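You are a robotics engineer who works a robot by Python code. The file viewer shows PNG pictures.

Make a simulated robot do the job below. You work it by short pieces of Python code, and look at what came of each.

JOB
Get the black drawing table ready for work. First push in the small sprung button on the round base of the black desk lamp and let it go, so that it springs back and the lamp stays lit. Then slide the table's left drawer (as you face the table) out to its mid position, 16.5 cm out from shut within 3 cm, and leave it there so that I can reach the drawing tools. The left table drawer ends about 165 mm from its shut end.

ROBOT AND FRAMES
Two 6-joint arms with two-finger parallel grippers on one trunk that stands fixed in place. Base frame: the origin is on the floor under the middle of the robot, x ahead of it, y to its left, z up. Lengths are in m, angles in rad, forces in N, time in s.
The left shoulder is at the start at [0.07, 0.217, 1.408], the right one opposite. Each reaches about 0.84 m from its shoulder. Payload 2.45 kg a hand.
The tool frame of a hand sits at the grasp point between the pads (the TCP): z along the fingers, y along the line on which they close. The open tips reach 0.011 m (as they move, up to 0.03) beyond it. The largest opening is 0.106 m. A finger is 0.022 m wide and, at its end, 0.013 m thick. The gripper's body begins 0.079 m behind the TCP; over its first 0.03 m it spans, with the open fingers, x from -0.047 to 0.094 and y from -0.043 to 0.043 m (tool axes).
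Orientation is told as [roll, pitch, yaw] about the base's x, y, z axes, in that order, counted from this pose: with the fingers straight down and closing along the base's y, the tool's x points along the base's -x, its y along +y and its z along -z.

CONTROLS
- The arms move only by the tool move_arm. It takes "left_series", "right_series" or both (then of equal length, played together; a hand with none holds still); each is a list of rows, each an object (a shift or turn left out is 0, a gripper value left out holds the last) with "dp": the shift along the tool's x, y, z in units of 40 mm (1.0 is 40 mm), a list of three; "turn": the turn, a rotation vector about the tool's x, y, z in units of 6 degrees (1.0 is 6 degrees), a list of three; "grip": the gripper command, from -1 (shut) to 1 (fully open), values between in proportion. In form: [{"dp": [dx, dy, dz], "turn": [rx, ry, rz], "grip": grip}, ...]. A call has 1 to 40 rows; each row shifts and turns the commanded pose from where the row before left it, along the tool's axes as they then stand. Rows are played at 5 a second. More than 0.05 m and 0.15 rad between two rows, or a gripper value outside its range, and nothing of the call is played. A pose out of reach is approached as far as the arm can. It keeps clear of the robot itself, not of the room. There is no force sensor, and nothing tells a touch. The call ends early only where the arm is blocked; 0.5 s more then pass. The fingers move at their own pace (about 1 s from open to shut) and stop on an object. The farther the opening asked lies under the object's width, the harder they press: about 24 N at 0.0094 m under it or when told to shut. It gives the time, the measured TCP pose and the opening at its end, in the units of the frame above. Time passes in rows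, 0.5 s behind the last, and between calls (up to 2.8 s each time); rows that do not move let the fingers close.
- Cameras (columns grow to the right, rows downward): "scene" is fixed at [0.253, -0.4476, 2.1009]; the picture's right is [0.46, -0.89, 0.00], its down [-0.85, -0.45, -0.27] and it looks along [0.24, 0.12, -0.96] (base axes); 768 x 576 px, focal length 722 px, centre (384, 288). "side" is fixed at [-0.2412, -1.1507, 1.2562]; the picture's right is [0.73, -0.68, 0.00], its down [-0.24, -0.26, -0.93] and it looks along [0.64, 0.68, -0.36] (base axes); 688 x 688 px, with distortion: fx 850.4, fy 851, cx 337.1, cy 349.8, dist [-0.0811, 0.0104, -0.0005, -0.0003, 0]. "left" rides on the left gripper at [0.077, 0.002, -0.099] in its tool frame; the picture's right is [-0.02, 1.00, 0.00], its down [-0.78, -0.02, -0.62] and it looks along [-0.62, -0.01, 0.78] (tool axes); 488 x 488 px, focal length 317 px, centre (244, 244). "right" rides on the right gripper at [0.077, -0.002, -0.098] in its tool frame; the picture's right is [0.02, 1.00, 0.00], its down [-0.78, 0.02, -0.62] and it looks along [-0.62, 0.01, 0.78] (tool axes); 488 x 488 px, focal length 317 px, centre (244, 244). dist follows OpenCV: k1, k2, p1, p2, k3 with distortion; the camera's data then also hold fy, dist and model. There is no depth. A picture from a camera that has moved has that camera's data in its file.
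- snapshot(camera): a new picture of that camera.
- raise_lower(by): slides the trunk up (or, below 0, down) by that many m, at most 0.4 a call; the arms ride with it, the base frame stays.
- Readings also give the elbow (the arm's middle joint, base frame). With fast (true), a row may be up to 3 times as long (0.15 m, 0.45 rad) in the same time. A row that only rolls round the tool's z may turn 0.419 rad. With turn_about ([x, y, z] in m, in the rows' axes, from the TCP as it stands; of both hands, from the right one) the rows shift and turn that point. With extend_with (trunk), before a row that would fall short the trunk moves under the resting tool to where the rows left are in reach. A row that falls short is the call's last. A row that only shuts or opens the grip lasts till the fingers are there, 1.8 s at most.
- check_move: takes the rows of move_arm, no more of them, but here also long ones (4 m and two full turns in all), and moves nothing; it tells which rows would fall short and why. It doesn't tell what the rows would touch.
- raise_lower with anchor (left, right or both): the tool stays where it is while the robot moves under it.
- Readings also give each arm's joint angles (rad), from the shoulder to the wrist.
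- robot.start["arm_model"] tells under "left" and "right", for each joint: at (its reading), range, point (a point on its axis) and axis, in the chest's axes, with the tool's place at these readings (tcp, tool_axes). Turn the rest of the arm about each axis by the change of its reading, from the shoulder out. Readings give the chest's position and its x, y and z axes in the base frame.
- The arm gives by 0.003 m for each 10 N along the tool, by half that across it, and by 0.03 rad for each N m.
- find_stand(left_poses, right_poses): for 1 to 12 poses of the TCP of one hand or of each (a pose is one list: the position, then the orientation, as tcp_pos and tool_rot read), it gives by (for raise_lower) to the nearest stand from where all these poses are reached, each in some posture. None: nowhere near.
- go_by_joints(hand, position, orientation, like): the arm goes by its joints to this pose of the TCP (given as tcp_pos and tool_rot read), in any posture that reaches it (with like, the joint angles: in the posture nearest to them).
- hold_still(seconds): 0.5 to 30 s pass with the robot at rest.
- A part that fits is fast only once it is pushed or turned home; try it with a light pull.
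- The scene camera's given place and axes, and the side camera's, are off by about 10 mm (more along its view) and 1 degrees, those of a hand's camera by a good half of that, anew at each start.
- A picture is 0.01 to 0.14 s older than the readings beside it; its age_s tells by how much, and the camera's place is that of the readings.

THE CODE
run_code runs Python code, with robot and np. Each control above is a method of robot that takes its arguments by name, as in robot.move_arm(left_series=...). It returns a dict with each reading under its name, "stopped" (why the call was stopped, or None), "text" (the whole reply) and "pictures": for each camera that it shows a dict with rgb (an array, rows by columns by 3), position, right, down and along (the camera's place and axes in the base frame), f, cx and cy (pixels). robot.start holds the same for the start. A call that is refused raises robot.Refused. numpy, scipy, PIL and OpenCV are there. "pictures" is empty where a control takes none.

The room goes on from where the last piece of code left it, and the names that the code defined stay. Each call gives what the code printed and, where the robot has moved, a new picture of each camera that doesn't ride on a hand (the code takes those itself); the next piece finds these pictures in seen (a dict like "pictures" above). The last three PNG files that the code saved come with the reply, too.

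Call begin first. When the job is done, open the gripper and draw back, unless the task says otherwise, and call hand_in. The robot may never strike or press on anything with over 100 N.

Request:
begin()

```text
The code runs in /workdir/runs/start0.
time: 0.0
left_tcp_pos: [0.5319, 0.2165, 0.9464]
left_tool_rot: [0.001, 0.002, 0.001]
left_width: 0.106
left_joint angles: [0.375, 0.0, 0.0, 1.358, 0.0, -1.731, 0.0]
left_elbow: [0.206, 0.2193, 1.14]
right_tcp_pos: [0.2907, -0.408, 0.9339]
right_tool_rot: [0.002, 0.002, -0.001]
right_width: 0.1061
right_joint angles: [-0.784, 1.435, 0.0, 1.993, 1.077, -0.922, 0.536]
right_elbow: [0.062, -0.5108, 1.3577]
trunk travel left (down, up): [-0.88, 0.06]
chest position: [0.0027, -0.002, 1.4093]
chest axes: [[1.0, -0.0002, -0.0023], [0.0002, 1.0, 0.0011], [0.0023, -0.0011, 1.0]]
at 0 s; pictures: scene, side
```

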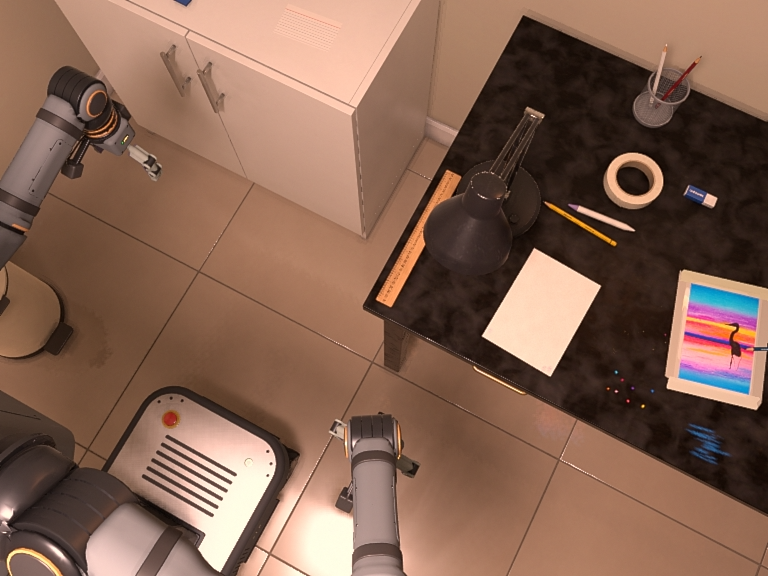

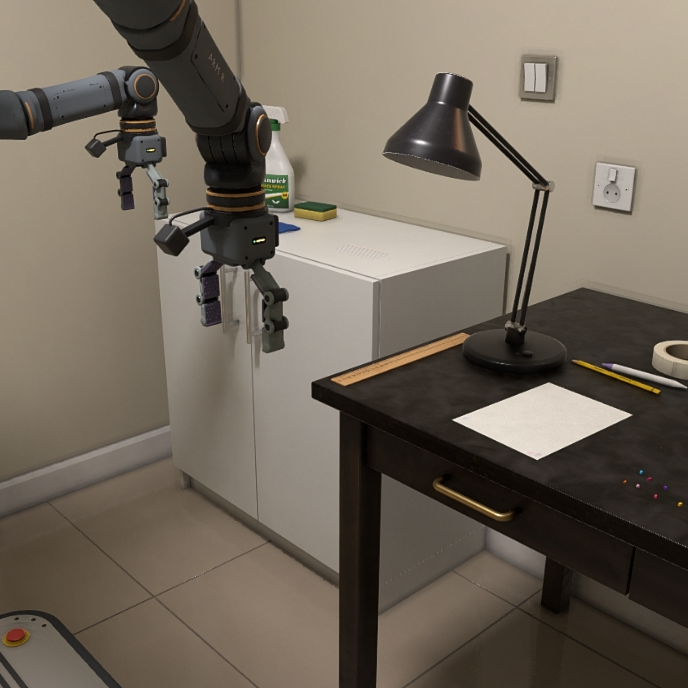

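```python
from PIL import Image
import cv2
print(robot.start.keys())
for k,v in robot.start.items():
    if k not in('pictures','text'): print(k,v)
P=robot.start['pictures']
for k,v in P.items():
    print(k,{a:b for a,b in v.items() if a!='rgb'})
def crop(p,box,s,name,gamma=1.0):
    a=p['rgb'] if isinstance(p,dict) else p
    a=(255*(a/255.)**gamma).astype(np.uint8)
    im=Image.fromarray(a).crop(box); im=im.resize((int(im.width*s),int(im.height*s)),Image.BICUBIC); im.save(name)
crop(P['scene'],(400,90,600,290),5,'a.png',0.55)
crop(P['side'],(420,280,620,420),5,'b.png',0.55)
r=robot.snapshot(camera='right'); print(r['pictures'].keys())
Image.fromarray(r['pictures']['right']['rgb']).save('c.png')
```

```text
dict_keys(['stopped', 'text', 'time', 'left_tcp_pos', 'left_tool_rot', 'left_width', 'left_joint angles', 'left_elbow', 'right_tcp_pos', 'right_tool_rot', 'right_width', 'right_joint angles', 'right_elbow', 'trunk travel left (down, up)', 'chest position', 'chest axes', 'pictures', 'arm_model'])
stopped None
time 0.0
left_tcp_pos [0.5319, 0.2165, 0.9464]
left_tool_rot [0.001, 0.002, 0.001]
left_width 0.106
left_joint angles [0.375, 0.0, 0.0, 1.358, 0.0, -1.731, 0.0]
left_elbow [0.206, 0.2193, 1.14]
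right_tcp_pos [0.2907, -0.408, 0.9339]
right_tool_rot [0.002, 0.002, -0.001]
right_width 0.1061
right_joint angles [-0.784, 1.435, 0.0, 1.993, 1.077, -0.922, 0.536]
right_elbow [0.062, -0.5108, 1.3577]
trunk travel left (down, up) [-0.88, 0.06]
chest position [0.0027, -0.002, 1.4093]
chest axes [[1.0, -0.0002, -0.0023], [0.0002, 1.0, 0.0011], [0.0023, -0.0011, 1.0]]
arm_model {'left': {'at': [0.37525, 0.00035, 0.0, 1.35734, 0.00035, -1.73137, -0.00017], 'range': [[-1.15192, 2.96706], [-0.40143, 2.56563], [0.0, 0.0], [0.03491, 2.51327], [-2.86234, 2.86234], [-2.00713, 0.95993], [-3.00197, 3.00197]], 'point': [[0.0668, 0.1492, 0.0004], [0.0668, 0.2183, 0.0003], [0.0997, 0.2182, -0.0826], [0.204, 0.2181, -0.2654], [0.3106, 0.2181, -0.2777], [0.5269, 0.2181, -0.2419], [0.5271, 0.2181, -0.2969]], 'axis': [[0.0, -1.0, 0.0011], [0.9296, 0.0004, 0.3686], [0.0, 0.0, 0.0], [0.0001, -1.0, 0.0008], [-0.9866, -0.0003, -0.1632], [0.0001, -1.0, 0.0012], [-0.0034, 0.0012, 1.0]], 'slides': [False, False, False, False, False, False, False], 'tcp': [0.5277, 0.2179, -0.4589], 'tool_axes': [[-1.0, 0.0, -0.0034], [0.0, 1.0, -0.0012], [0.0034, -0.0012, -1.0]]}, 'right': {'at': [-0.78418, 1.43414, 0.0, 1.99369, 1.07687, -0.92084, 0.53564], 'range': [[-1.15192, 2.96706], [-0.40143, 2.56563], [0.0, 0.0], [0.03491, 2.51327], [-2.86234, 2.86234], [-2.00713, 0.95993], [-3.00197, 3.00197]], 'point': [[0.0668, -0.1461, 0.0008], [0.0668, -0.2151, 0.0008], [0.0582, -0.3035, -0.0077], [0.0592, -0.51, -0.0485], [0.1361, -0.4948, -0.1218], [0.2865, -0.4058, -0.2541], [0.2867, -0.4059, -0.3091]], 'axis': [[0.0, -1.0, 0.0011], [-0.7095, 0.0008, 0.7047], [0.0, 0.0, 0.0], [0.6981, -0.1355, 0.703], [0.6864, 0.4059, -0.6034], [0.5103, -0.86, 0.0019], [0.0029, -0.0005, -1.0]], 'slides': [False, False, False, False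, False, False, False], 'tcp': [0.2872, -0.4059, -0.4711], 'tool_axes': [[-1.0, 0.0001, -0.0029], [0.0001, 1.0, -0.0005], [0.0029, -0.0005, -1.0]]}}
scene {'position': array([ 0.253 , -0.4476,  2.1009]), 'right': array([ 0.4635, -0.8861,  0.    ]), 'down': array([-0.8533, -0.4463, -0.2696]), 'along': array([ 0.2389,  0.125 , -0.963 ]), 'f': 722.2, 'cx': 384.0, 'cy': 288.0, 'age_s': 0.068}
right {'position': array([ 0.215 , -0.4099,  1.031 ]), 'right': array([-0.0228,  0.9998,  0.0013]), 'down': array([0.7838, 0.0171, 0.6208]), 'along': array([ 0.6206,  0.0152, -0.784 ]), 'f': 317.2, 'cx': 244.0, 'cy': 244.0, 'age_s': 0.052}
left {'position': array([0.4551, 0.2175, 1.0441]), 'right': array([0.023 , 0.9998, 0.0012]), 'down': array([ 0.7846, -0.0187,  0.6197]), 'along': array([ 0.6196, -0.0133, -0.7848]), 'f': 317.2, 'cx': 244.0, 'cy': 244.0, 'age_s': 0.023}
side {'position': array([-0.2412, -1.1507,  1.2562]), 'right': array([ 0.7319, -0.6814,  0.    ]), 'down': array([-0.2449, -0.263 , -0.9332]), 'along': array([ 0.6359,  0.683 , -0.3594]), 'f': 850.4, 'cx': 337.1, 'cy': 349.8, 'fy': 851.0, 'dist': array([-0.0811,  0.0104, -0.0005, -0.0003,  0.    ]), 'model': 'radial', 'age_s': 0.087}
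dict_keys(['right'])
at 0 s; pictures: a.png, b.png, c.png
```

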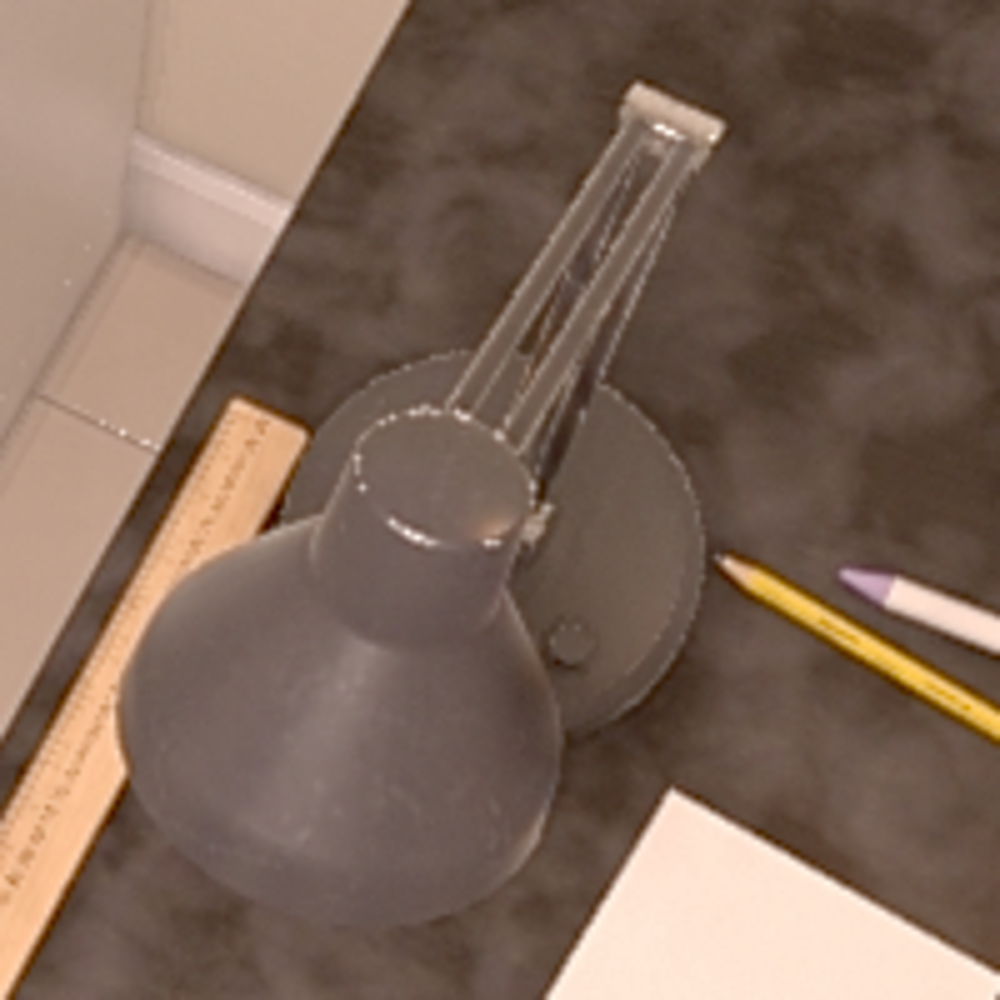

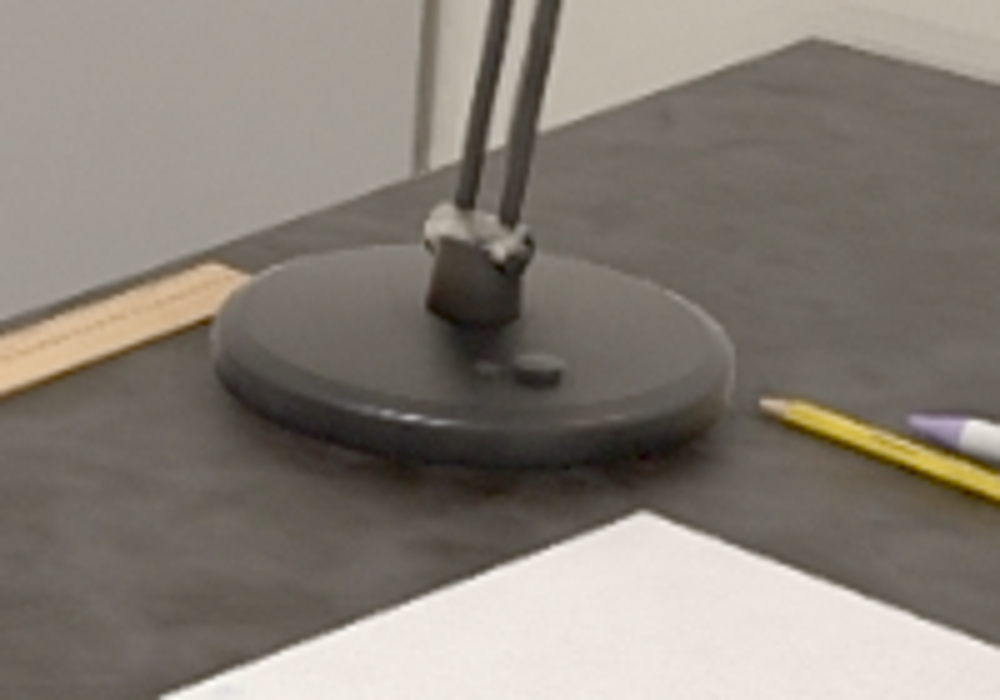

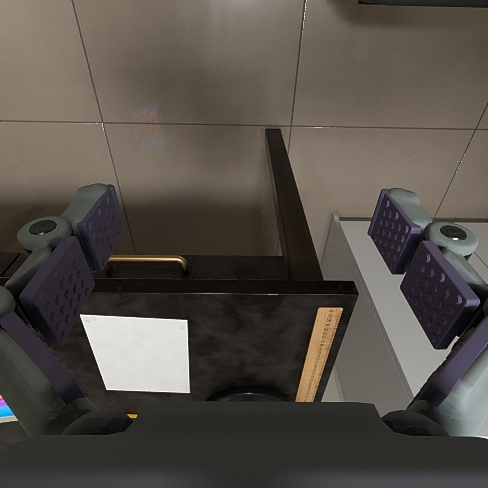

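```python
from scipy.spatial.transform import Rotation as Rot
np.set_printoptions(precision=4,suppress=True)
def ray(p,uv):
    u,v=uv
    if 'dist' in p:
        K=np.array([[p['f'],0,p['cx']],[0,p['fy'],p['cy']],[0,0,1]])
        x,y=cv2.undistortPoints(np.array([[[u,v]]],float),K,np.array(p['dist']))[0,0]
    else:
        x=(u-p['cx'])/p['f']; y=(v-p['cy'])/p['f']
    d=x*np.array(p['right'])+y*np.array(p['down'])+np.array(p['along'])
    return np.array(p['position'],float),d/np.linalg.norm(d)
def proj(p,X):
    d=np.array(X)-np.array(p['position'])
    c=np.array([d@p['right'],d@p['down'],d@p['along']])
    if 'dist' in p:
        K=np.array([[p['f'],0,p['cx']],[0,p['fy'],p['cy']],[0,0,1]])
        return cv2.projectPoints(c[None],np.zeros(3),np.zeros(3),K,np.array(p['dist']))[0][0,0]
    return np.array([p['cx']+p['f']*c[0]/c[2],p['cy']+p['f']*c[1]/c[2]])
def tri(obs):
    A=np.zeros((3,3));b=np.zeros(3);R=[]
    for p,uv in obs:
        o,d=ray(p,uv);M=np.eye(3)-np.outer(d,d);A+=M;b+=M@o;R.append((o,M))
    X=np.linalg.solve(A,b)
    return X,np.array([np.linalg.norm(M@(X-o)) for o,M in R])
def onz(p,uv,z):
    o,d=ray(p,uv);return o+d*(z-o[2])/d[2]
S=P['scene'];D=P['side'];H0=r['pictures']['right']
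for n,a,b in [('button',(514,218),(527.6,352.5)),('table corner FL',(363,305),(312,382)),('table BL',(523,15),(583,288)),
  ('paper far-left',(534.5,248),(548.5,382)),('paper FR',(601,286),(633,414)),('paper NR',(550,375),(537,459)),('paper NL',(482,336),(453,420)),
  ('pencil tip',(544,202),(572,361)),('lamp top',(488,185),(454,76)),('elbow',(534,113),(544,186)),('handleL',(475,368),(437,484)),('handleR',(524,393),(505,518))]:
    print(n,*tri([(S,a),(D,b)]))
print('with hand')
for n,a,b,c in [('paper NR',(550,375),(537,459),(80,315)),('paper NL',(482,336),(453,420),(188,320)),('paper far-left',(534.5,248),(548.5,382),(189,393)),('paper FR',(601,286),(633,414),(107,390)),('corner',(363,305),(312,382),(358,294))]:
    print(n,*tri([(S,a),(D,b),(H0,c)]))
crop(D,(300,360,688,688),2.6,'a.png',0.55)
crop(D,(370,50,600,250),4,'b.png',0.7)
crop(H0,(0,200,400,430),2.6,'c.png',0.55)
```

```text
button [ 0.8315 -0.4376  0.7684] [0.0033 0.0033]
table corner FL [ 0.5413 -0.2522  0.7449] [0.0013 0.0013]
table BL [ 1.2855 -0.2573  0.7406] [0.0059 0.0059]
paper far-left [ 0.8021 -0.4997  0.7456] [0.0028 0.0028]
paper FR [ 0.7911 -0.6476  0.7459] [0.0034 0.0034]
paper NR [ 0.585  -0.6297  0.7447] [0.0022 0.0022]
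paper NL [ 0.5939 -0.4841  0.745 ] [0.0029 0.0029]
pencil tip [ 0.9007 -0.4771  0.7463] [0.0039 0.0039]
lamp top [ 0.6757 -0.3901  1.1921] [0.0035 0.0035]
elbow [ 0.9099 -0.3907  1.0168] [0.0033 0.0033]
handleL [ 0.5468 -0.5011  0.6701] [0.0021 0.0021]
handleR [ 0.5495 -0.611   0.6648] [0.0045 0.0045]
with hand
paper NR [ 0.5824 -0.6315  0.7433] [0.0036 0.0039 0.0054]
paper NL [ 0.5938 -0.4832  0.7406] [0.0014 0.0056 0.0047]
paper far-left [ 0.8031 -0.499   0.7423] [0.002  0.0044 0.0028]
paper FR [ 0.7917 -0.6474  0.7434] [0.0028 0.0045 0.0023]
corner [ 0.5402 -0.249   0.7386] [0.002  0.0068 0.0082]
at 0 s; pictures: a.png, b.png, c.png
```

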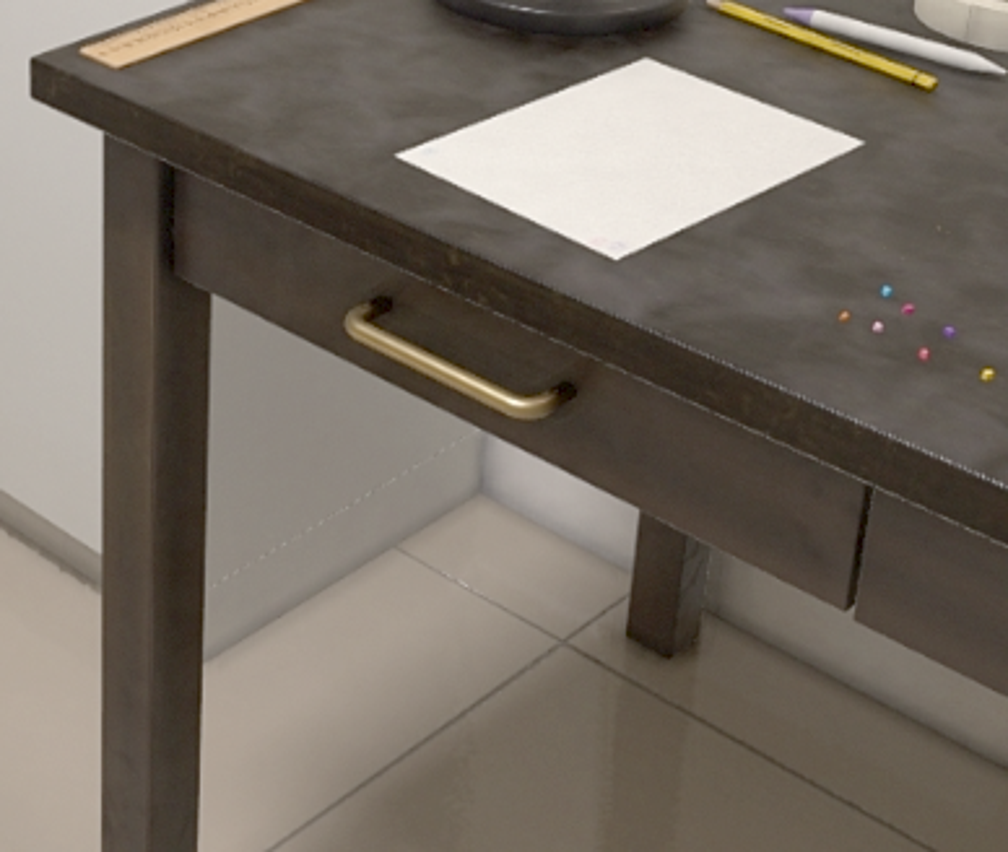

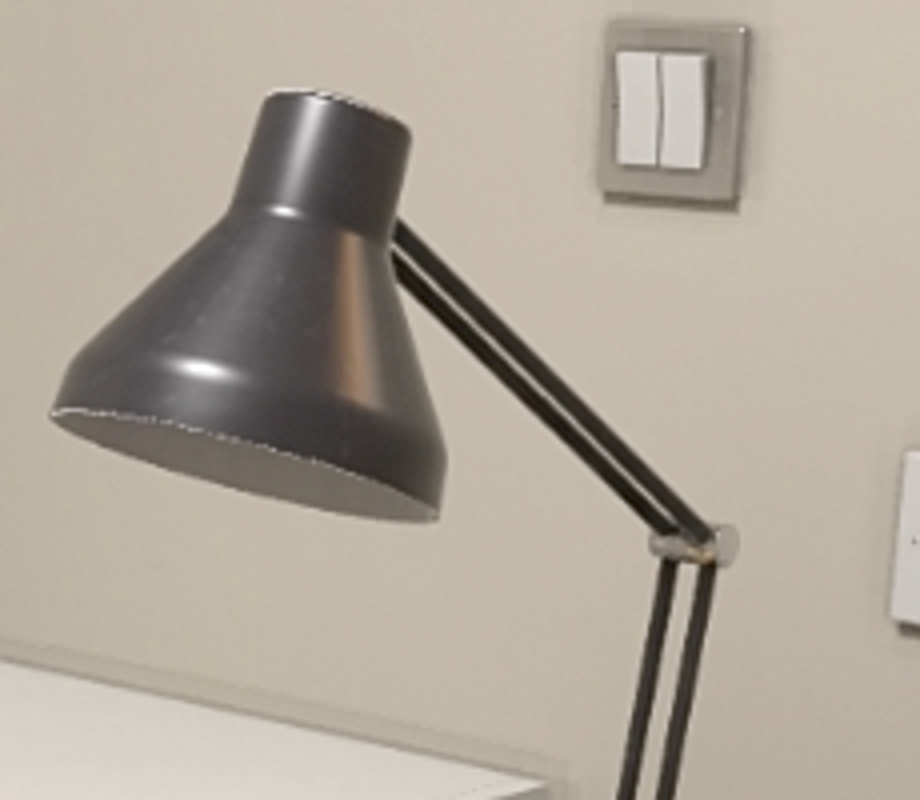

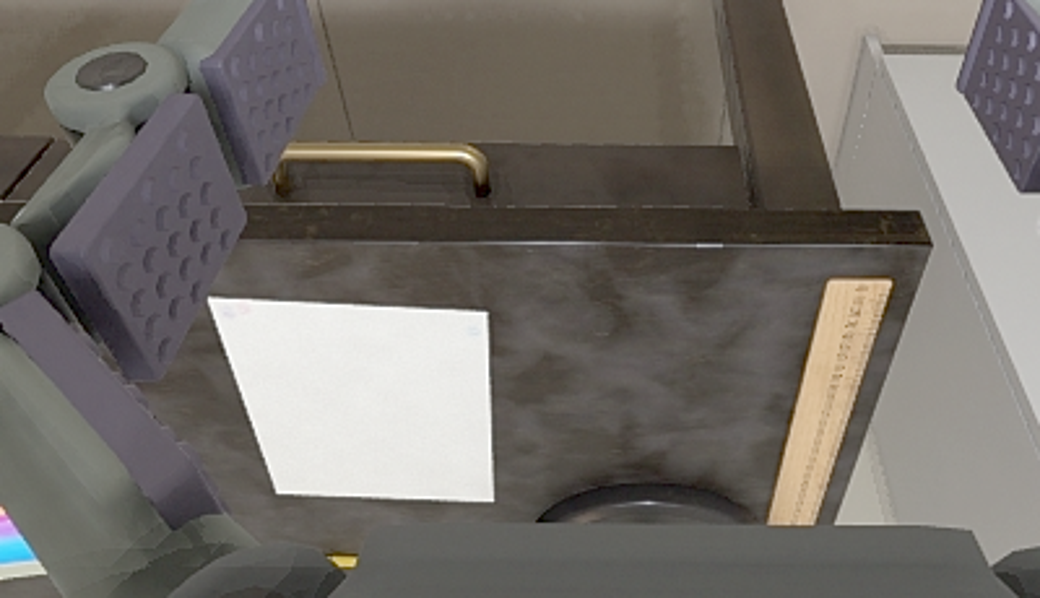

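```python
for n,a,b in [('cab top corner',(355,107),(378,280)),('cab door split top',(187,32),(252,247)),('cab handle R top',(206,68),(246,268))]:
    print(n,*tri([(S,a),(D,b)]))
print('shade ctr',*tri([(S,(468,235)),(D,(431,166))]))
rl=robot.snapshot(camera='left'); Image.fromarray(rl['pictures']['left']['rgb']).save('a.png')
R0=np.diag([-1.,1,-1])
def rpy2R(e): return Rot.from_euler('xyz',e).as_matrix()@R0
def R2rpy(R): return Rot.from_matrix(R@R0.T).as_euler('xyz')
AM=robot.start['arm_model']
def fk(hand,q,chest=None):
    m=AM[hand]; T=np.eye(4); pts=[]
    for i in range(7):
        a=np.array(m['axis'][i]);p=np.array(m['point'][i])
        pts.append((T@np.r_[p,1])[:3])
        if np.linalg.norm(a)<.5: continue
        Ri=Rot.from_rotvec(a/np.linalg.norm(a)*(q[i]-m['at'][i])).as_matrix()
        Ti=np.eye(4);Ti[:3,:3]=Ri;Ti[:3,3]=p-Ri@p;T=T@Ti
    tcp=(T@np.r_[m['tcp'],1])[:3];R=T[:3,:3]@np.array(m['tool_axes']).T
    c=np.zeros(3) if chest is None else np.array(chest)
    return tcp+c,R,np.array(pts)+c
from scipy.optimize import least_squares
def ik(hand,pos,R,chest,q0):
    idx=[0,1,3,4,5,6];rg=np.array(AM[hand]['range'])[idx]
    def f(x):
        q=np.zeros(7);q[idx]=x;t,Rr,_=fk(hand,q,chest)
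        return np.r_[t-pos,0.3*Rot.from_matrix(Rr@R.T).as_rotvec()]
    s=least_squares(f,np.clip(np.array(q0)[idx],rg[:,0]+1e-3,rg[:,1]-1e-3),bounds=(rg[:,0],rg[:,1]))
    q=np.zeros(7);q[idx]=s.x;return q,np.linalg.norm(s.fun)
def allik(hand,pos,R,chest,n=25):
    rg=np.array(AM[hand]['range']);out=[];rs=np.random.RandomState(0)
    for i in range(n):
        q,e=ik(hand,pos,R,chest,rs.uniform(rg[:,0],rg[:,1]))
        if e<1e-3 and not any(np.abs(q-o).max()<0.05 for o in out): out.append(q)
    return out
def toolR(tilt,yaw,roll):
    # tilt from straight down toward heading yaw; roll about tool z (deg)
    return Rot.from_euler('z',yaw,degrees=True).as_matrix()@Rot.from_euler('y',-tilt,degrees=True).as_matrix()@R0@Rot.from_euler('z',roll,degrees=True).as_matrix()
B=np.array([0.8315,-0.4376,0.768])
for tilt in (50,55,60):
  for roll in (0,180):
    R=toolR(tilt,-14,roll); pos=B-0.02*R[:,2]
    for cz in (0.95,1.0):
        for q in allik('right',pos,R,[0.0027,-0.002,cz],10):
            print(tilt,roll,cz,q,'elbow',fk('right',q,[0.0027,-0.002,cz])[2][3])
```

```text
cab top corner [ 0.8882 -0.0508  0.7934] [0.0016 0.0016]
cab door split top [0.8853 0.3458 0.7859] [0.004 0.004]
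cab handle R top [0.8338 0.2855 0.7597] [0.0058 0.0058]
shade ctr [ 0.64   -0.389   1.0763] [0.0012 0.0012]
50 0 0.95 [ 1.2147  0.3053  0.      0.5543  0.1273 -0.913  -0.0247] elbow [ 0.3461 -0.3066  0.8804]
50 0 1.0 [ 1.1804  0.2989  0.      0.4625  0.1384 -0.7881 -0.0327] elbow [ 0.344  -0.3048  0.9207]
55 0 0.95 [ 1.0938  0.3154  0.      0.7211  0.1475 -0.875   0.0013] elbow [ 0.3347 -0.3095  0.848 ]
55 0 1.0 [ 1.0516  0.3072  0.      0.6423  0.1558 -0.7552 -0.0037] elbow [ 0.3308 -0.3072  0.8865]
60 0 0.95 [ 1.0037  0.3231  0.      0.8265  0.1563 -0.8052  0.0252] elbow [ 0.3238 -0.3117  0.8249]
60 0 1.0 [ 0.9629  0.3128  0.      0.7441  0.1612 -0.6829  0.0208] elbow [ 0.3192 -0.3088  0.8641]
at 0 s; pictures: a.png
```

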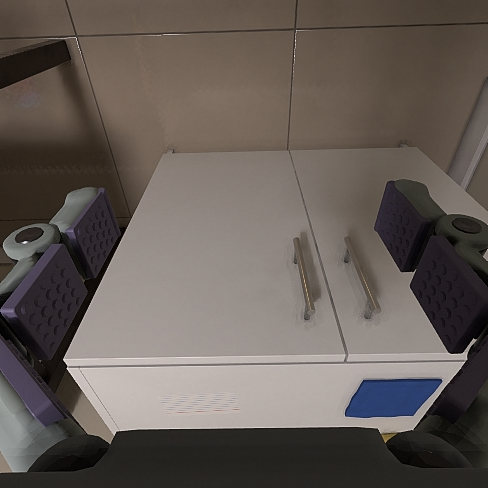

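```python
ch=[0.0027,-0.002,0.98]
q0=[1.05,0.31,0,0.64,0.156,-0.755,0]
for yaw in (-30,-22,-14,-5,0,5,10):
    R=toolR(55,yaw,0); pos=B-0.02*R[:,2]
    q,e=ik('right',pos,R,ch,q0); print(yaw,q,round(e,4),fk('right',q,ch)[2][[3,5]].ravel())
print()
for x in (0.4,0.45,0.5,0.55,0.6,0.7):
  for tilt in (55,70):
    R=toolR(tilt,0,0); pos=np.array([x,-0.44,0.86])
    q,e=ik('right',pos,R,ch,q0); print(x,tilt,q,round(e,4),fk('right',q,ch)[2][[3,5]].ravel())
print('drawer')
for cz in (0.98,1.1,1.2):
 for tilt in (60,75,90):
  for x in (0.55,0.38,0.32):
    R=toolR(tilt,0,0); pos=np.array([x,-0.555,0.667]);c=[0.0027,-0.002,cz]
    q,e=ik('right',pos,R,c,[0,0.7,0,1.5,0.3,-0.3,0]); print(cz,tilt,x,q,round(e,4),fk('right',q,c)[2][[3]].ravel())
```

```text
-30 [ 1.1336  0.2127  0.      0.5756 -0.2937 -0.8263  0.4705] 0.0 [ 0.3459 -0.28    0.8852  0.6633 -0.3405  0.9039]
-22 [ 1.0788  0.2624  0.      0.6665 -0.0712 -0.8178  0.2368] 0.0 [ 0.3371 -0.2944  0.8719  0.6515 -0.3649  0.9039]
-14 [ 1.0639  0.3111  0.      0.6819  0.1527 -0.8066 -0.0001] 0.0 [ 0.3319 -0.3083  0.8699  0.6431 -0.3906  0.9039]
-5 [ 1.0927  0.36    0.      0.6164  0.4035 -0.8006 -0.2879] 0.0 [ 0.3307 -0.322   0.8797  0.6381 -0.4207  0.9039]
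0 [ 1.1384  0.3823  0.      0.5284  0.5384 -0.799  -0.4659] 0.0 [ 0.3329 -0.3282  0.8928  0.6374 -0.4376  0.9039]
5 [ 1.2385  0.3991  0.      0.3464  0.6717 -0.782  -0.6835] 0.0 [ 0.3386 -0.3328  0.9201  0.6381 -0.4545  0.904 ]
10 [ 1.324   0.4161  0.      0.1907  0.7841 -0.7832 -0.8827] 0.0061 [ 0.3409 -0.3374  0.9438  0.6345 -0.4677  0.9038]

0.4 55 [ 0.1736  1.5704  0.      2.3132  1.0047 -1.3112  0.9034] 0.1528 [ 0.0987 -0.5147  0.9862  0.3522 -0.3185  1.0311]
0.4 70 [-0.3609  1.5688  0.      2.5133 -0.0134 -1.2501  1.5776] 0.1695 [ 0.097  -0.5147  0.9702  0.297  -0.2714  0.8955]
0.45 55 [ 0.13    1.5707  0.      2.1339  1.0693 -1.1072  0.7381] 0.1178 [ 0.0989 -0.5147  0.985   0.3847 -0.3675  1.0229]
0.45 70 [-0.2216  1.57    0.      2.3208  0.1963 -0.9886  1.4285] 0.1401 [ 0.0984 -0.5147  0.9745  0.3483 -0.3167  0.9187]
0.5 55 [ 0.08    1.5707  0.      2.0168  1.1111 -0.9314  0.6307] 0.0787 [ 0.099  -0.5147  0.9835  0.4016 -0.4022  1.0084]
0.5 70 [-0.1648  1.5704  0.      2.1226  0.3588 -0.7126  1.2683] 0.1027 [ 0.0987 -0.5147  0.9762  0.3849 -0.3709  0.9292]
0.55 55 [ 0.0362  1.5708  0.      1.9396  1.138  -0.7868  0.562 ] 0.0367 [ 0.0991 -0.5147  0.9823  0.4102 -0.426   0.9941]
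0.55 70 [-0.1476  1.5705  0.      1.9893  0.4834 -0.5209  1.1331] 0.0598 [ 0.0988 -0.5147  0.9768  0.4021 -0.4108  0.9323]
0.6 55 [ 0.1927  1.2869  0.      1.8655  1.0537 -0.9221  0.358 ] 0.0 [ 0.1147 -0.5029  0.9051  0.4222 -0.44    0.9844]
0.6 70 [-0.1405  1.5706  0.      1.9114  0.5741 -0.4087  1.0343] 0.0139 [ 0.0988 -0.5147  0.977   0.4096 -0.4349  0.9337]
0.7 55 [ 0.7071  0.6515  0.      1.4443  0.6764 -1.2205 -0.0808] 0.0 [ 0.2462 -0.3977  0.8207  0.5222 -0.44    0.9844]
0.7 70 [ 0.4992  0.7358  0.      1.5556  0.7454 -0.8393 -0.0129] 0.0 [ 0.2016 -0.417   0.8018  0.4961 -0.44    0.9342]
drawer
0.98 60 0.55 [-0.4039  1.3524  0.      1.5122  1.8364 -0.1235 -0.4865] 0.0 [ 0.0715 -0.5077  0.9102]
0.98 60 0.38 [-1.1358  1.5709  0.      1.436   1.3473  0.7759  0.2593] 0.1005 [ 0.082  -0.5148  0.9543]
0.98 60 0.32 [-1.1519  1.4148  0.      1.3705  1.1289  0.882   0.3418] 0.1204 [ 0.0393 -0.5112  0.9352]
0.98 75 0.55 [-0.3725  1.1713  0.      1.4477  0.5461  0.1932  0.6324] 0.0 [ 0.0552 -0.4914  0.8625]
0.98 75 0.38 [-1.1201  1.4716  0.      1.4914  1.3902  0.9599  0.1133] 0.064 [ 0.0559 -0.5133  0.9416]
0.98 75 0.32 [-1.1124  1.3208  0.      1.466   1.2323  0.9599  0.1347] 0.0882 [ 0.0167 -0.5055  0.9219]
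0.98 90 0.55 [-0.2445  0.9491  0.      1.2903  0.4508  0.4643  0.5276] 0.0 [ 0.0567 -0.4592  0.8057]
0.98 90 0.38 [-0.9065  1.2243  0.      1.4682  1.1583  0.9599  0.1169] 0.0398 [ 0.0083 -0.4971  0.8954]
0.98 90 0.32 [-0.9262  1.1311  0.      1.4538  1.0855  0.9599  0.1126] 0.0786 [-0.0138 -0.4865  0.8811]
1.1 60 0.55 [-0.0621  0.8319  0.      1.1483  1.843  -0.3508 -1.0825] 0.0 [ 0.0871 -0.4373  0.8992]
1.1 60 0.38 [-1.1519  1.5059  0.      1.5344  1.4539  0.6335  0.0642] 0.0031 [ 0.0639 -0.5141  1.0662]
1.1 60 0.32 [-1.1519  1.3344  0.      1.4903  1.2218  0.6833  0.1372] 0.024 [ 0.0179 -0.5065  1.0456]
1.1 75 0.55 [-0.0305  0.739   0.      0.9828 -0.374   0.4412  1.0674] 0.0 [ 0.0929 -0.4178  0.8803]
1.1 75 0.38 [-0.7952  1.0504  0.      1.376   0.8149  0.6483  0.2832] 0.0 [-0.0152 -0.4755  0.9762]
1.1 75 0.32 [-1.0255  1.1236  0.      1.4229  0.9971  0.834   0.1816] 0.0 [-0.025  -0.4855  1.0088]
1.1 90 0.55 [ 0.1654  0.6205  0.      0.6003 -0.1308  0.8379  0.7026] 0.0 [ 0.1391 -0.3904  0.8672]
1.1 90 0.38 [-0.5492  0.8084  0.      1.1131  0.4933  0.918   0.4151] 0.0 [-0.0121 -0.4325  0.9101]
1.1 90 0.32 [-0.7675  0.8689  0.      1.2399  0.689   0.9599  0.2931] 0.0163 [-0.0423 -0.4445  0.942 ]
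1.2 60 0.55 [ 0.3106  0.5984  0.      0.4634  2.2318 -0.5589 -1.8834] 0.0 [ 0.1734 -0.385   0.9761]
1.2 60 0.38 [-0.487   0.8125  0.      1.1197 -0.069   0.4257  0.8759] 0.0 [ 0.0003 -0.4334  1.0062]
1.2 60 0.32 [-0.6873  0.8607  0.      1.1895  0.2559  0.5013  0.6296] 0.0 [-0.0304 -0.443   1.0321]
1.2 75 0.55 [ 0.4037  0.5506  0.      0.1906 -0.4521  0.8097  0.7633] 0.0191 [ 0.1969 -0.3731  0.9797]
1.2 75 0.38 [-0.3107  0.6711  0.      0.8041  0.0401  0.8038  0.6437] 0.0 [ 0.0269 -0.4024  0.9699]
1.2 75 0.32 [-0.4858  0.6955  0.      0.8767  0.1846  0.8741  0.565 ] 0.0 [-0.0105 -0.408   0.985 ]
1.2 90 0.55 [ 0.3394  0.5154  0.      0.2223 -0.1931  0.9599  0.5873] 0.0518 [ 0.1842 -0.364   0.9669]
1.2 90 0.38 [-0.2715  0.6063  0.      0.7475  0.1795  0.9599  0.5005] 0.035 [ 0.033  -0.3869  0.9574]
1.2 90 0.32 [-0.4737  0.6403  0.      0.8975  0.3229  0.9599  0.431 ] 0.0442 [-0.0125 -0.3951  0.9749]
at 0 s; pictures: none, as the robot has not moved
```

```python
st=dict(robot.start)
def upd(r):
    for k,v in r.items():
        if k not in('pictures',): st[k]=v
    return r
def cur(h='right'): return np.array(st[h+'_tcp_pos']),rpy2R(st[h+'_tool_rot'])
def mkrows(p0,R0_,p1,R1,step=0.02,astep=0.1,grip=None):
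    rv=Rot.from_matrix(R0_.T@R1).as_rotvec()
    n=int(max(1,np.ceil(np.linalg.norm(p1-p0)/step),np.ceil(np.linalg.norm(rv)/astep)))
    rows=[];R=R0_.copy()
    for i in range(n):
        row={'dp':(R.T@(p1-p0)/n/0.04).tolist(),'turn':(np.degrees(rv/n)/6).tolist()}
        if grip is not None: row['grip']=grip
        rows.append(row);R=R@Rot.from_rotvec(rv/n).as_matrix()
    return rows
def show(r=None,h='right'):
    print('t',st['time'],'stopped',st['stopped'],'tcp',st[h+'_tcp_pos'],'rot',st[h+'_tool_rot'],'w',st[h+'_width'],'q',st[h+'_joint angles'],'elbow',st[h+'_elbow'],'chest',st['chest position'])
def move(p1,R1=None,step=0.02,astep=0.1,grip=None,**kw):
    p0,Rc=cur()
    if R1 is None: R1=Rc
    rows=mkrows(p0,Rc,np.array(p1,float),R1,step,astep,grip)
    r=upd(robot.move_arm(right_series=rows,**kw));show();return r
def snap(c): 
    return robot.snapshot(camera=c)['pictures'][c]
pA=np.array([0.47,-0.35,0.92]);RA=toolR(55,-22,0)
p0,Rc=cur()
print(robot.check_move(right_series=mkrows(p0,Rc,pA,RA))['text'])
q=np.array(st['right_joint angles'])
for s in np.linspace(0,1,6):
    R=Rc@Rot.from_rotvec(s*Rot.from_matrix(Rc.T@RA).as_rotvec()).as_matrix()
    q,e=ik('right',p0+s*(pA-p0),R,st['chest position'],q);print(q,round(e,4),fk('right',q,st['chest position'])[2][3])
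for cz in (1.3,1.2,1.1,1.05,0.98):
    c=[0.0027,-0.002,cz];q,e=ik('right',pA,RA,c,q);print(cz,q,round(e,4),fk('right',q,c)[2][3])
for x in (0.55,0.65,0.75):
    q,e=ik('right',[x,-0.35-(x-0.47)*0.22,0.87],RA,c,q);print(x,q,round(e,4),fk('right',q,c)[2][3])
```

```text
every row is in reach
[-0.7184  1.3138  0.      1.9763  1.0372 -1.0154  0.4646] 0.0 [ 0.0421 -0.505   1.3339]
[-0.6569  1.1351  0.      2.0092  0.7707 -1.001   0.5728] 0.0 [ 0.0165 -0.487   1.2927]
[-0.5874  0.9016  0.      2.0122  0.4864 -0.9859  0.6127] 0.0 [-0.0078 -0.4507  1.2401]
[-0.521   0.6582  0.      1.9771  0.2039 -0.9122  0.6237] 0.0 [-0.0215 -0.3994  1.1912]
[-0.4525  0.4347  0.      1.8966 -0.0832 -0.768   0.67  ] 0.0 [-0.0213 -0.3427  1.1543]
[-0.371   0.2516  0.      1.7645 -0.434  -0.5831  0.8464] 0.0 [-0.0068 -0.2915  1.1306]
1.3 [-0.4206  0.4442  0.      2.1234 -0.2359 -0.9049  0.8159] 0.0 [-0.0126 -0.3453  1.0434]
1.2 [-0.3793  0.8444  0.      2.3647 -0.0146 -1.2029  1.0385] 0.0 [ 0.0242 -0.4398  1.0064]
1.1 [-0.2354  1.5694  0.      2.4929  0.4106 -1.2995  1.5422] 0.0079 [ 0.0982 -0.5147  1.0939]
1.05 [-0.0264  1.5695  0.      2.5085  0.6048 -1.3811  1.4376] 0.0115 [ 0.0991 -0.5147  1.05  ]
0.98 [ 0.2627  1.5699  0.      2.4862  0.86   -1.472   1.2926] 0.0069 [ 0.0982 -0.5147  0.9886]
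0.55 [ 0.3318  0.7463  0.      2.2297  0.3183 -1.6353  0.6586] 0.0 [ 0.1692 -0.4194  0.7843]
0.65 [ 0.6022  0.4397  0.      1.8137  0.1081 -1.5088  0.3568] 0.0 [ 0.247  -0.344   0.7762]
0.75 [ 0.8978  0.3127  0.      1.2889  0.0015 -1.2663  0.2356] 0.0 [ 0.3098 -0.3088  0.8281]
at 0 s; pictures: scene, side
```

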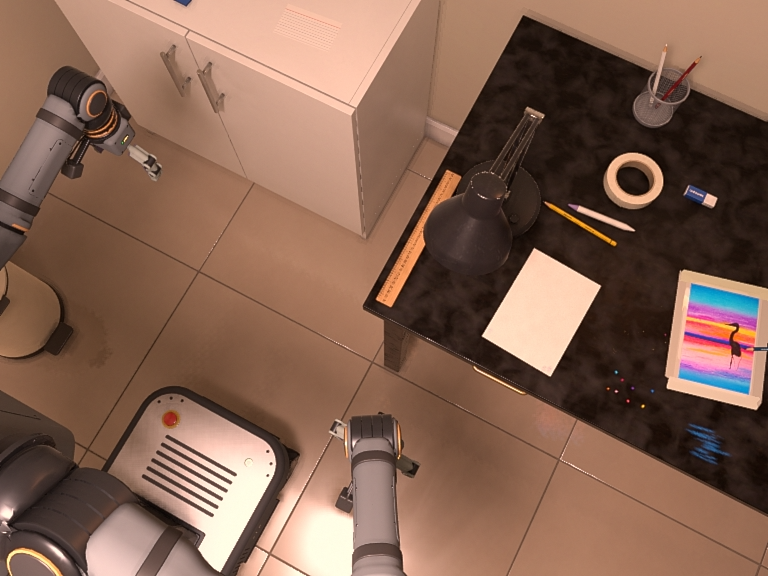

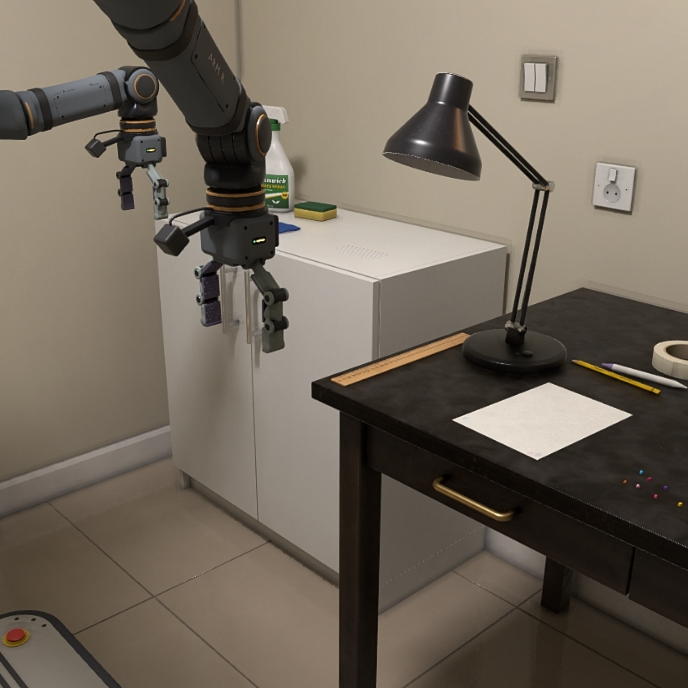

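```python
pA=np.array([0.47,-0.36,0.90])
move(pA,RA,step=0.025,astep=0.1)
rows=[{'turn':[0,0,-2.5]} for i in range(12)]
print(robot.check_move(right_series=rows)['text'])
upd(robot.move_arm(right_series=rows));show()
Hopen=snap('right')
upd(robot.move_arm(right_series=[{'grip':-1}]));show()
H1=snap('right');crop(H1,(0,0,488,488),2,'a.png',0.8)
```

```text
t 2.8 stopped None tcp [0.4701, -0.3596, 0.902] rot [0.0, -0.958, -0.381] w 0.1061 q [-0.365, 0.272, 0.0, 1.712, -0.449, -0.539, 0.888] elbow [-0.0045, -0.2966, 1.131] chest [0.0023, -0.0008, 1.4065]
every row is in reach
t 6.5 stopped None tcp [0.4703, -0.3599, 0.9019] rot [-0.003, 0.957, 2.761] w 0.1061 q [-0.365, 0.274, 0.0, 1.71, -0.447, -0.538, -2.253] elbow [-0.004, -0.2969, 1.1279] chest [0.002, -0.0009, 1.4065]
t 7.9 stopped None tcp [0.4699, -0.3579, 0.9012] rot [0.007, 0.961, 2.766] w 0.0 q [-0.365, 0.269, 0.0, 1.709, -0.459, -0.538, -2.251] elbow [-0.0039, -0.2948, 1.1264] chest [0.002, -0.0009, 1.4065]
at 8 s; pictures: scene, side, a.png
```

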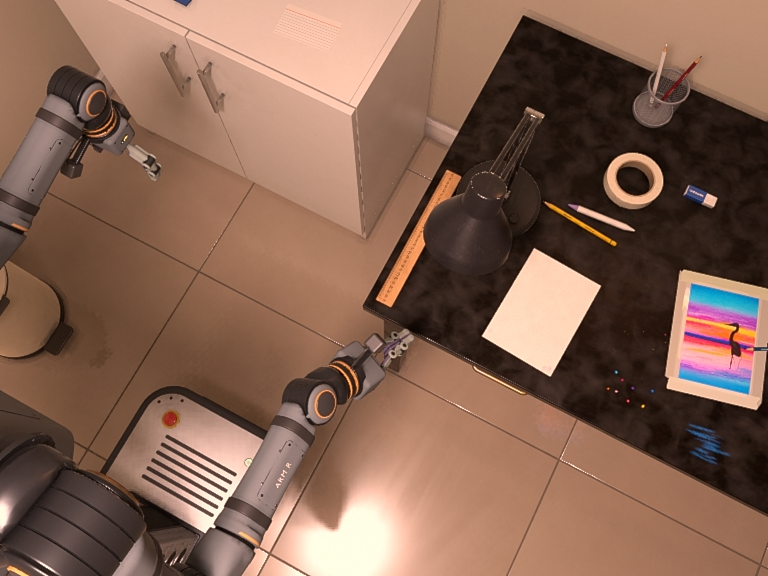

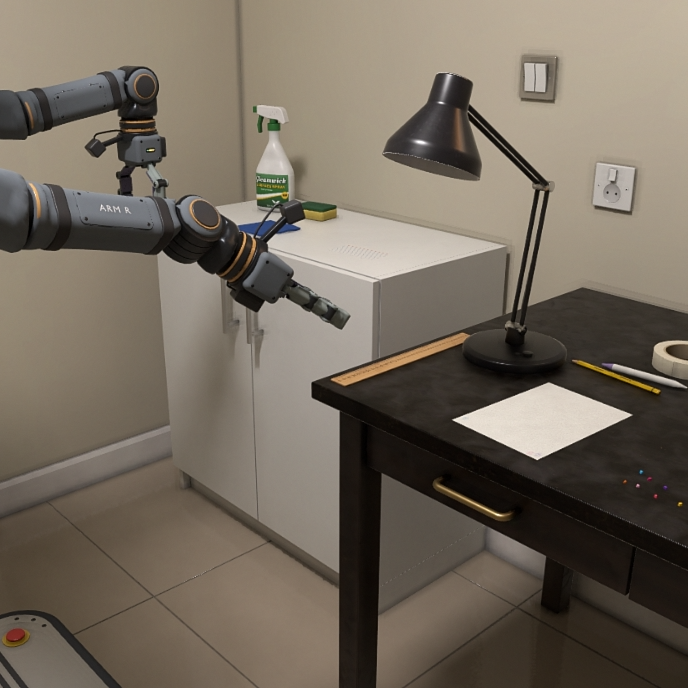

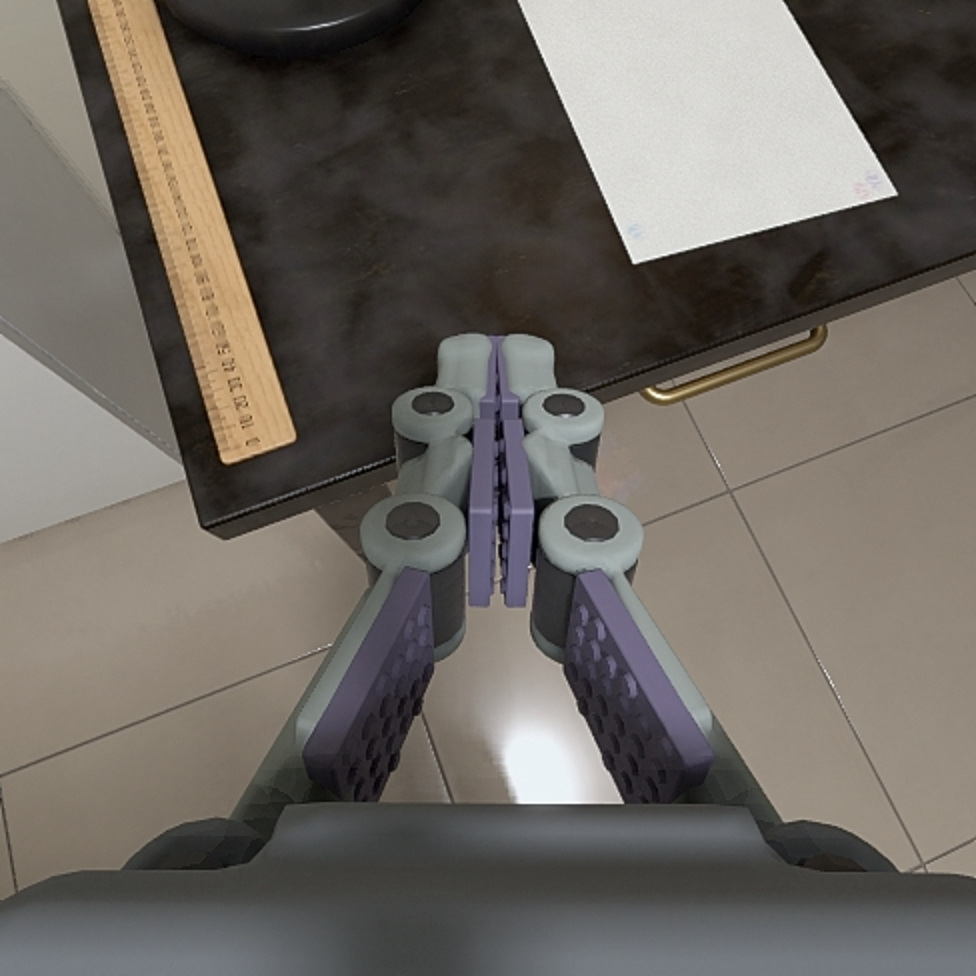

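```python
S1=seen['scene'];D1=seen['side'];pose1=cur()
RB=toolR(55,-22,180)
upd(robot.raise_lower(by=-0.18,anchor='right'));show()
move([0.60,-0.39,0.86],RB,step=0.02)
H2=snap('right');crop(H2,(0,0,488,488),2,'a.png',0.7)
```

```text
t 11.2 stopped None tcp [0.4686, -0.3589, 0.9014] rot [0.006, 0.958, 2.764] w 0.0 q [-0.435, 0.733, 0.0, 2.274, -0.108, -1.068, -2.149] elbow [0.0041, -0.4155, 1.0134] chest [0.0024, -0.0015, 1.2274]
t 13.4 stopped None tcp [0.6011, -0.3902, 0.8623] rot [-0.003, 0.964, 2.755] w 0.0 q [0.042, 0.396, 0.0, 1.726, -0.063, -0.895, -2.569] elbow [0.111, -0.3297, 0.9567] chest [0.0033, -0.0004, 1.2287]
at 13 s; pictures: scene, side, a.png
```

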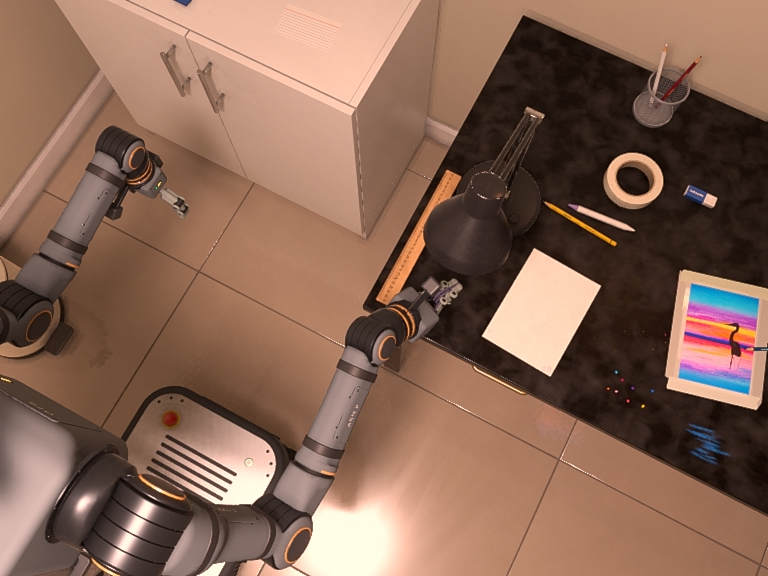

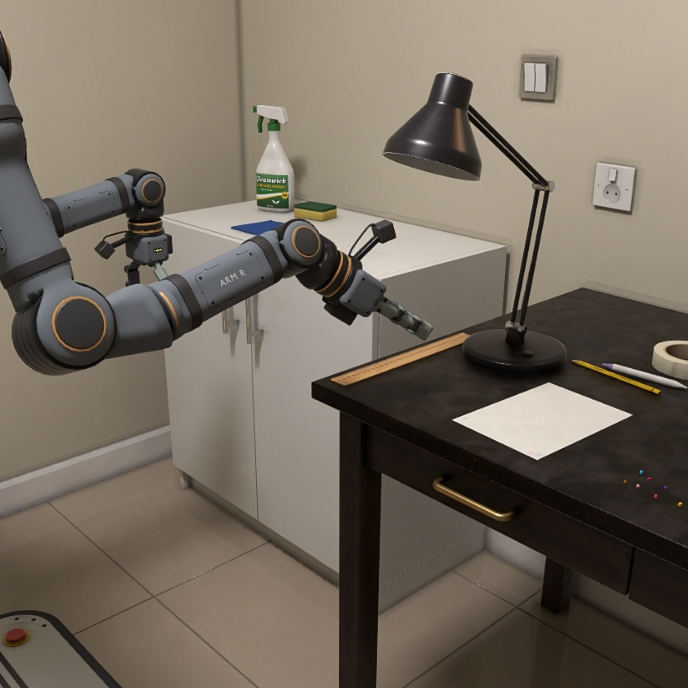

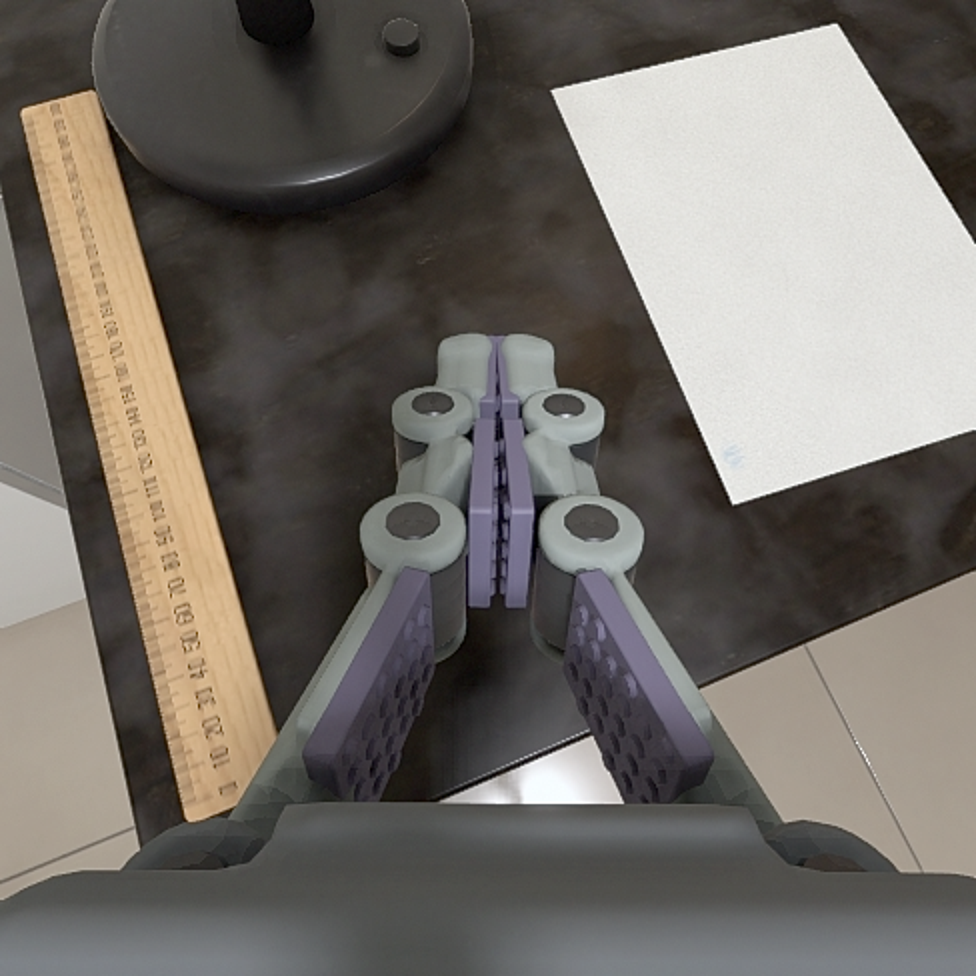

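```python
S2=seen['scene'];D2=seen['side'];pose2=cur()
upd(robot.raise_lower(by=-0.24,anchor='right'));show()
move([0.68,-0.42,0.825],RB,step=0.015)
H3=snap('right');crop(H3,(0,0,488,488),2,'a.png',0.7)
D3=snap('side');pose3=cur()
move([0.76,-0.44,0.82],RB,step=0.015)
H4=snap('right');crop(H4,(0,0,488,488),2,'b.png',0.7)
D4=snap('side');pose4=cur()
```

```text
t 17.6 stopped None tcp [0.6008, -0.3903, 0.8623] rot [-0.003, 0.964, 2.755] w 0.0 q [0.412, 0.632, 0.0, 2.03, 0.244, -1.522, -2.62] elbow [0.1956, -0.3899, 0.7813] chest [0.0027, 0.0002, 0.9895]
t 19.5 stopped None tcp [0.6798, -0.4191, 0.8238] rot [-0.006, 0.957, 2.755] w 0.0 q [0.562, 0.471, 0.0, 1.653, 0.14, -1.307, -2.786] elbow [0.2373, -0.3498, 0.781] chest [0.0032, 0.0002, 0.9895]
t 21.2 stopped None tcp [0.7605, -0.4391, 0.8194] rot [-0.006, 0.957, 2.757] w 0.0 q [0.84, 0.36, 0.0, 1.189, 0.054, -1.108, -2.908] elbow [0.2974, -0.3215, 0.8279] chest [0.0033, -0.0014, 0.9897]
at 21 s; pictures: scene, side, a.png, b.png
```

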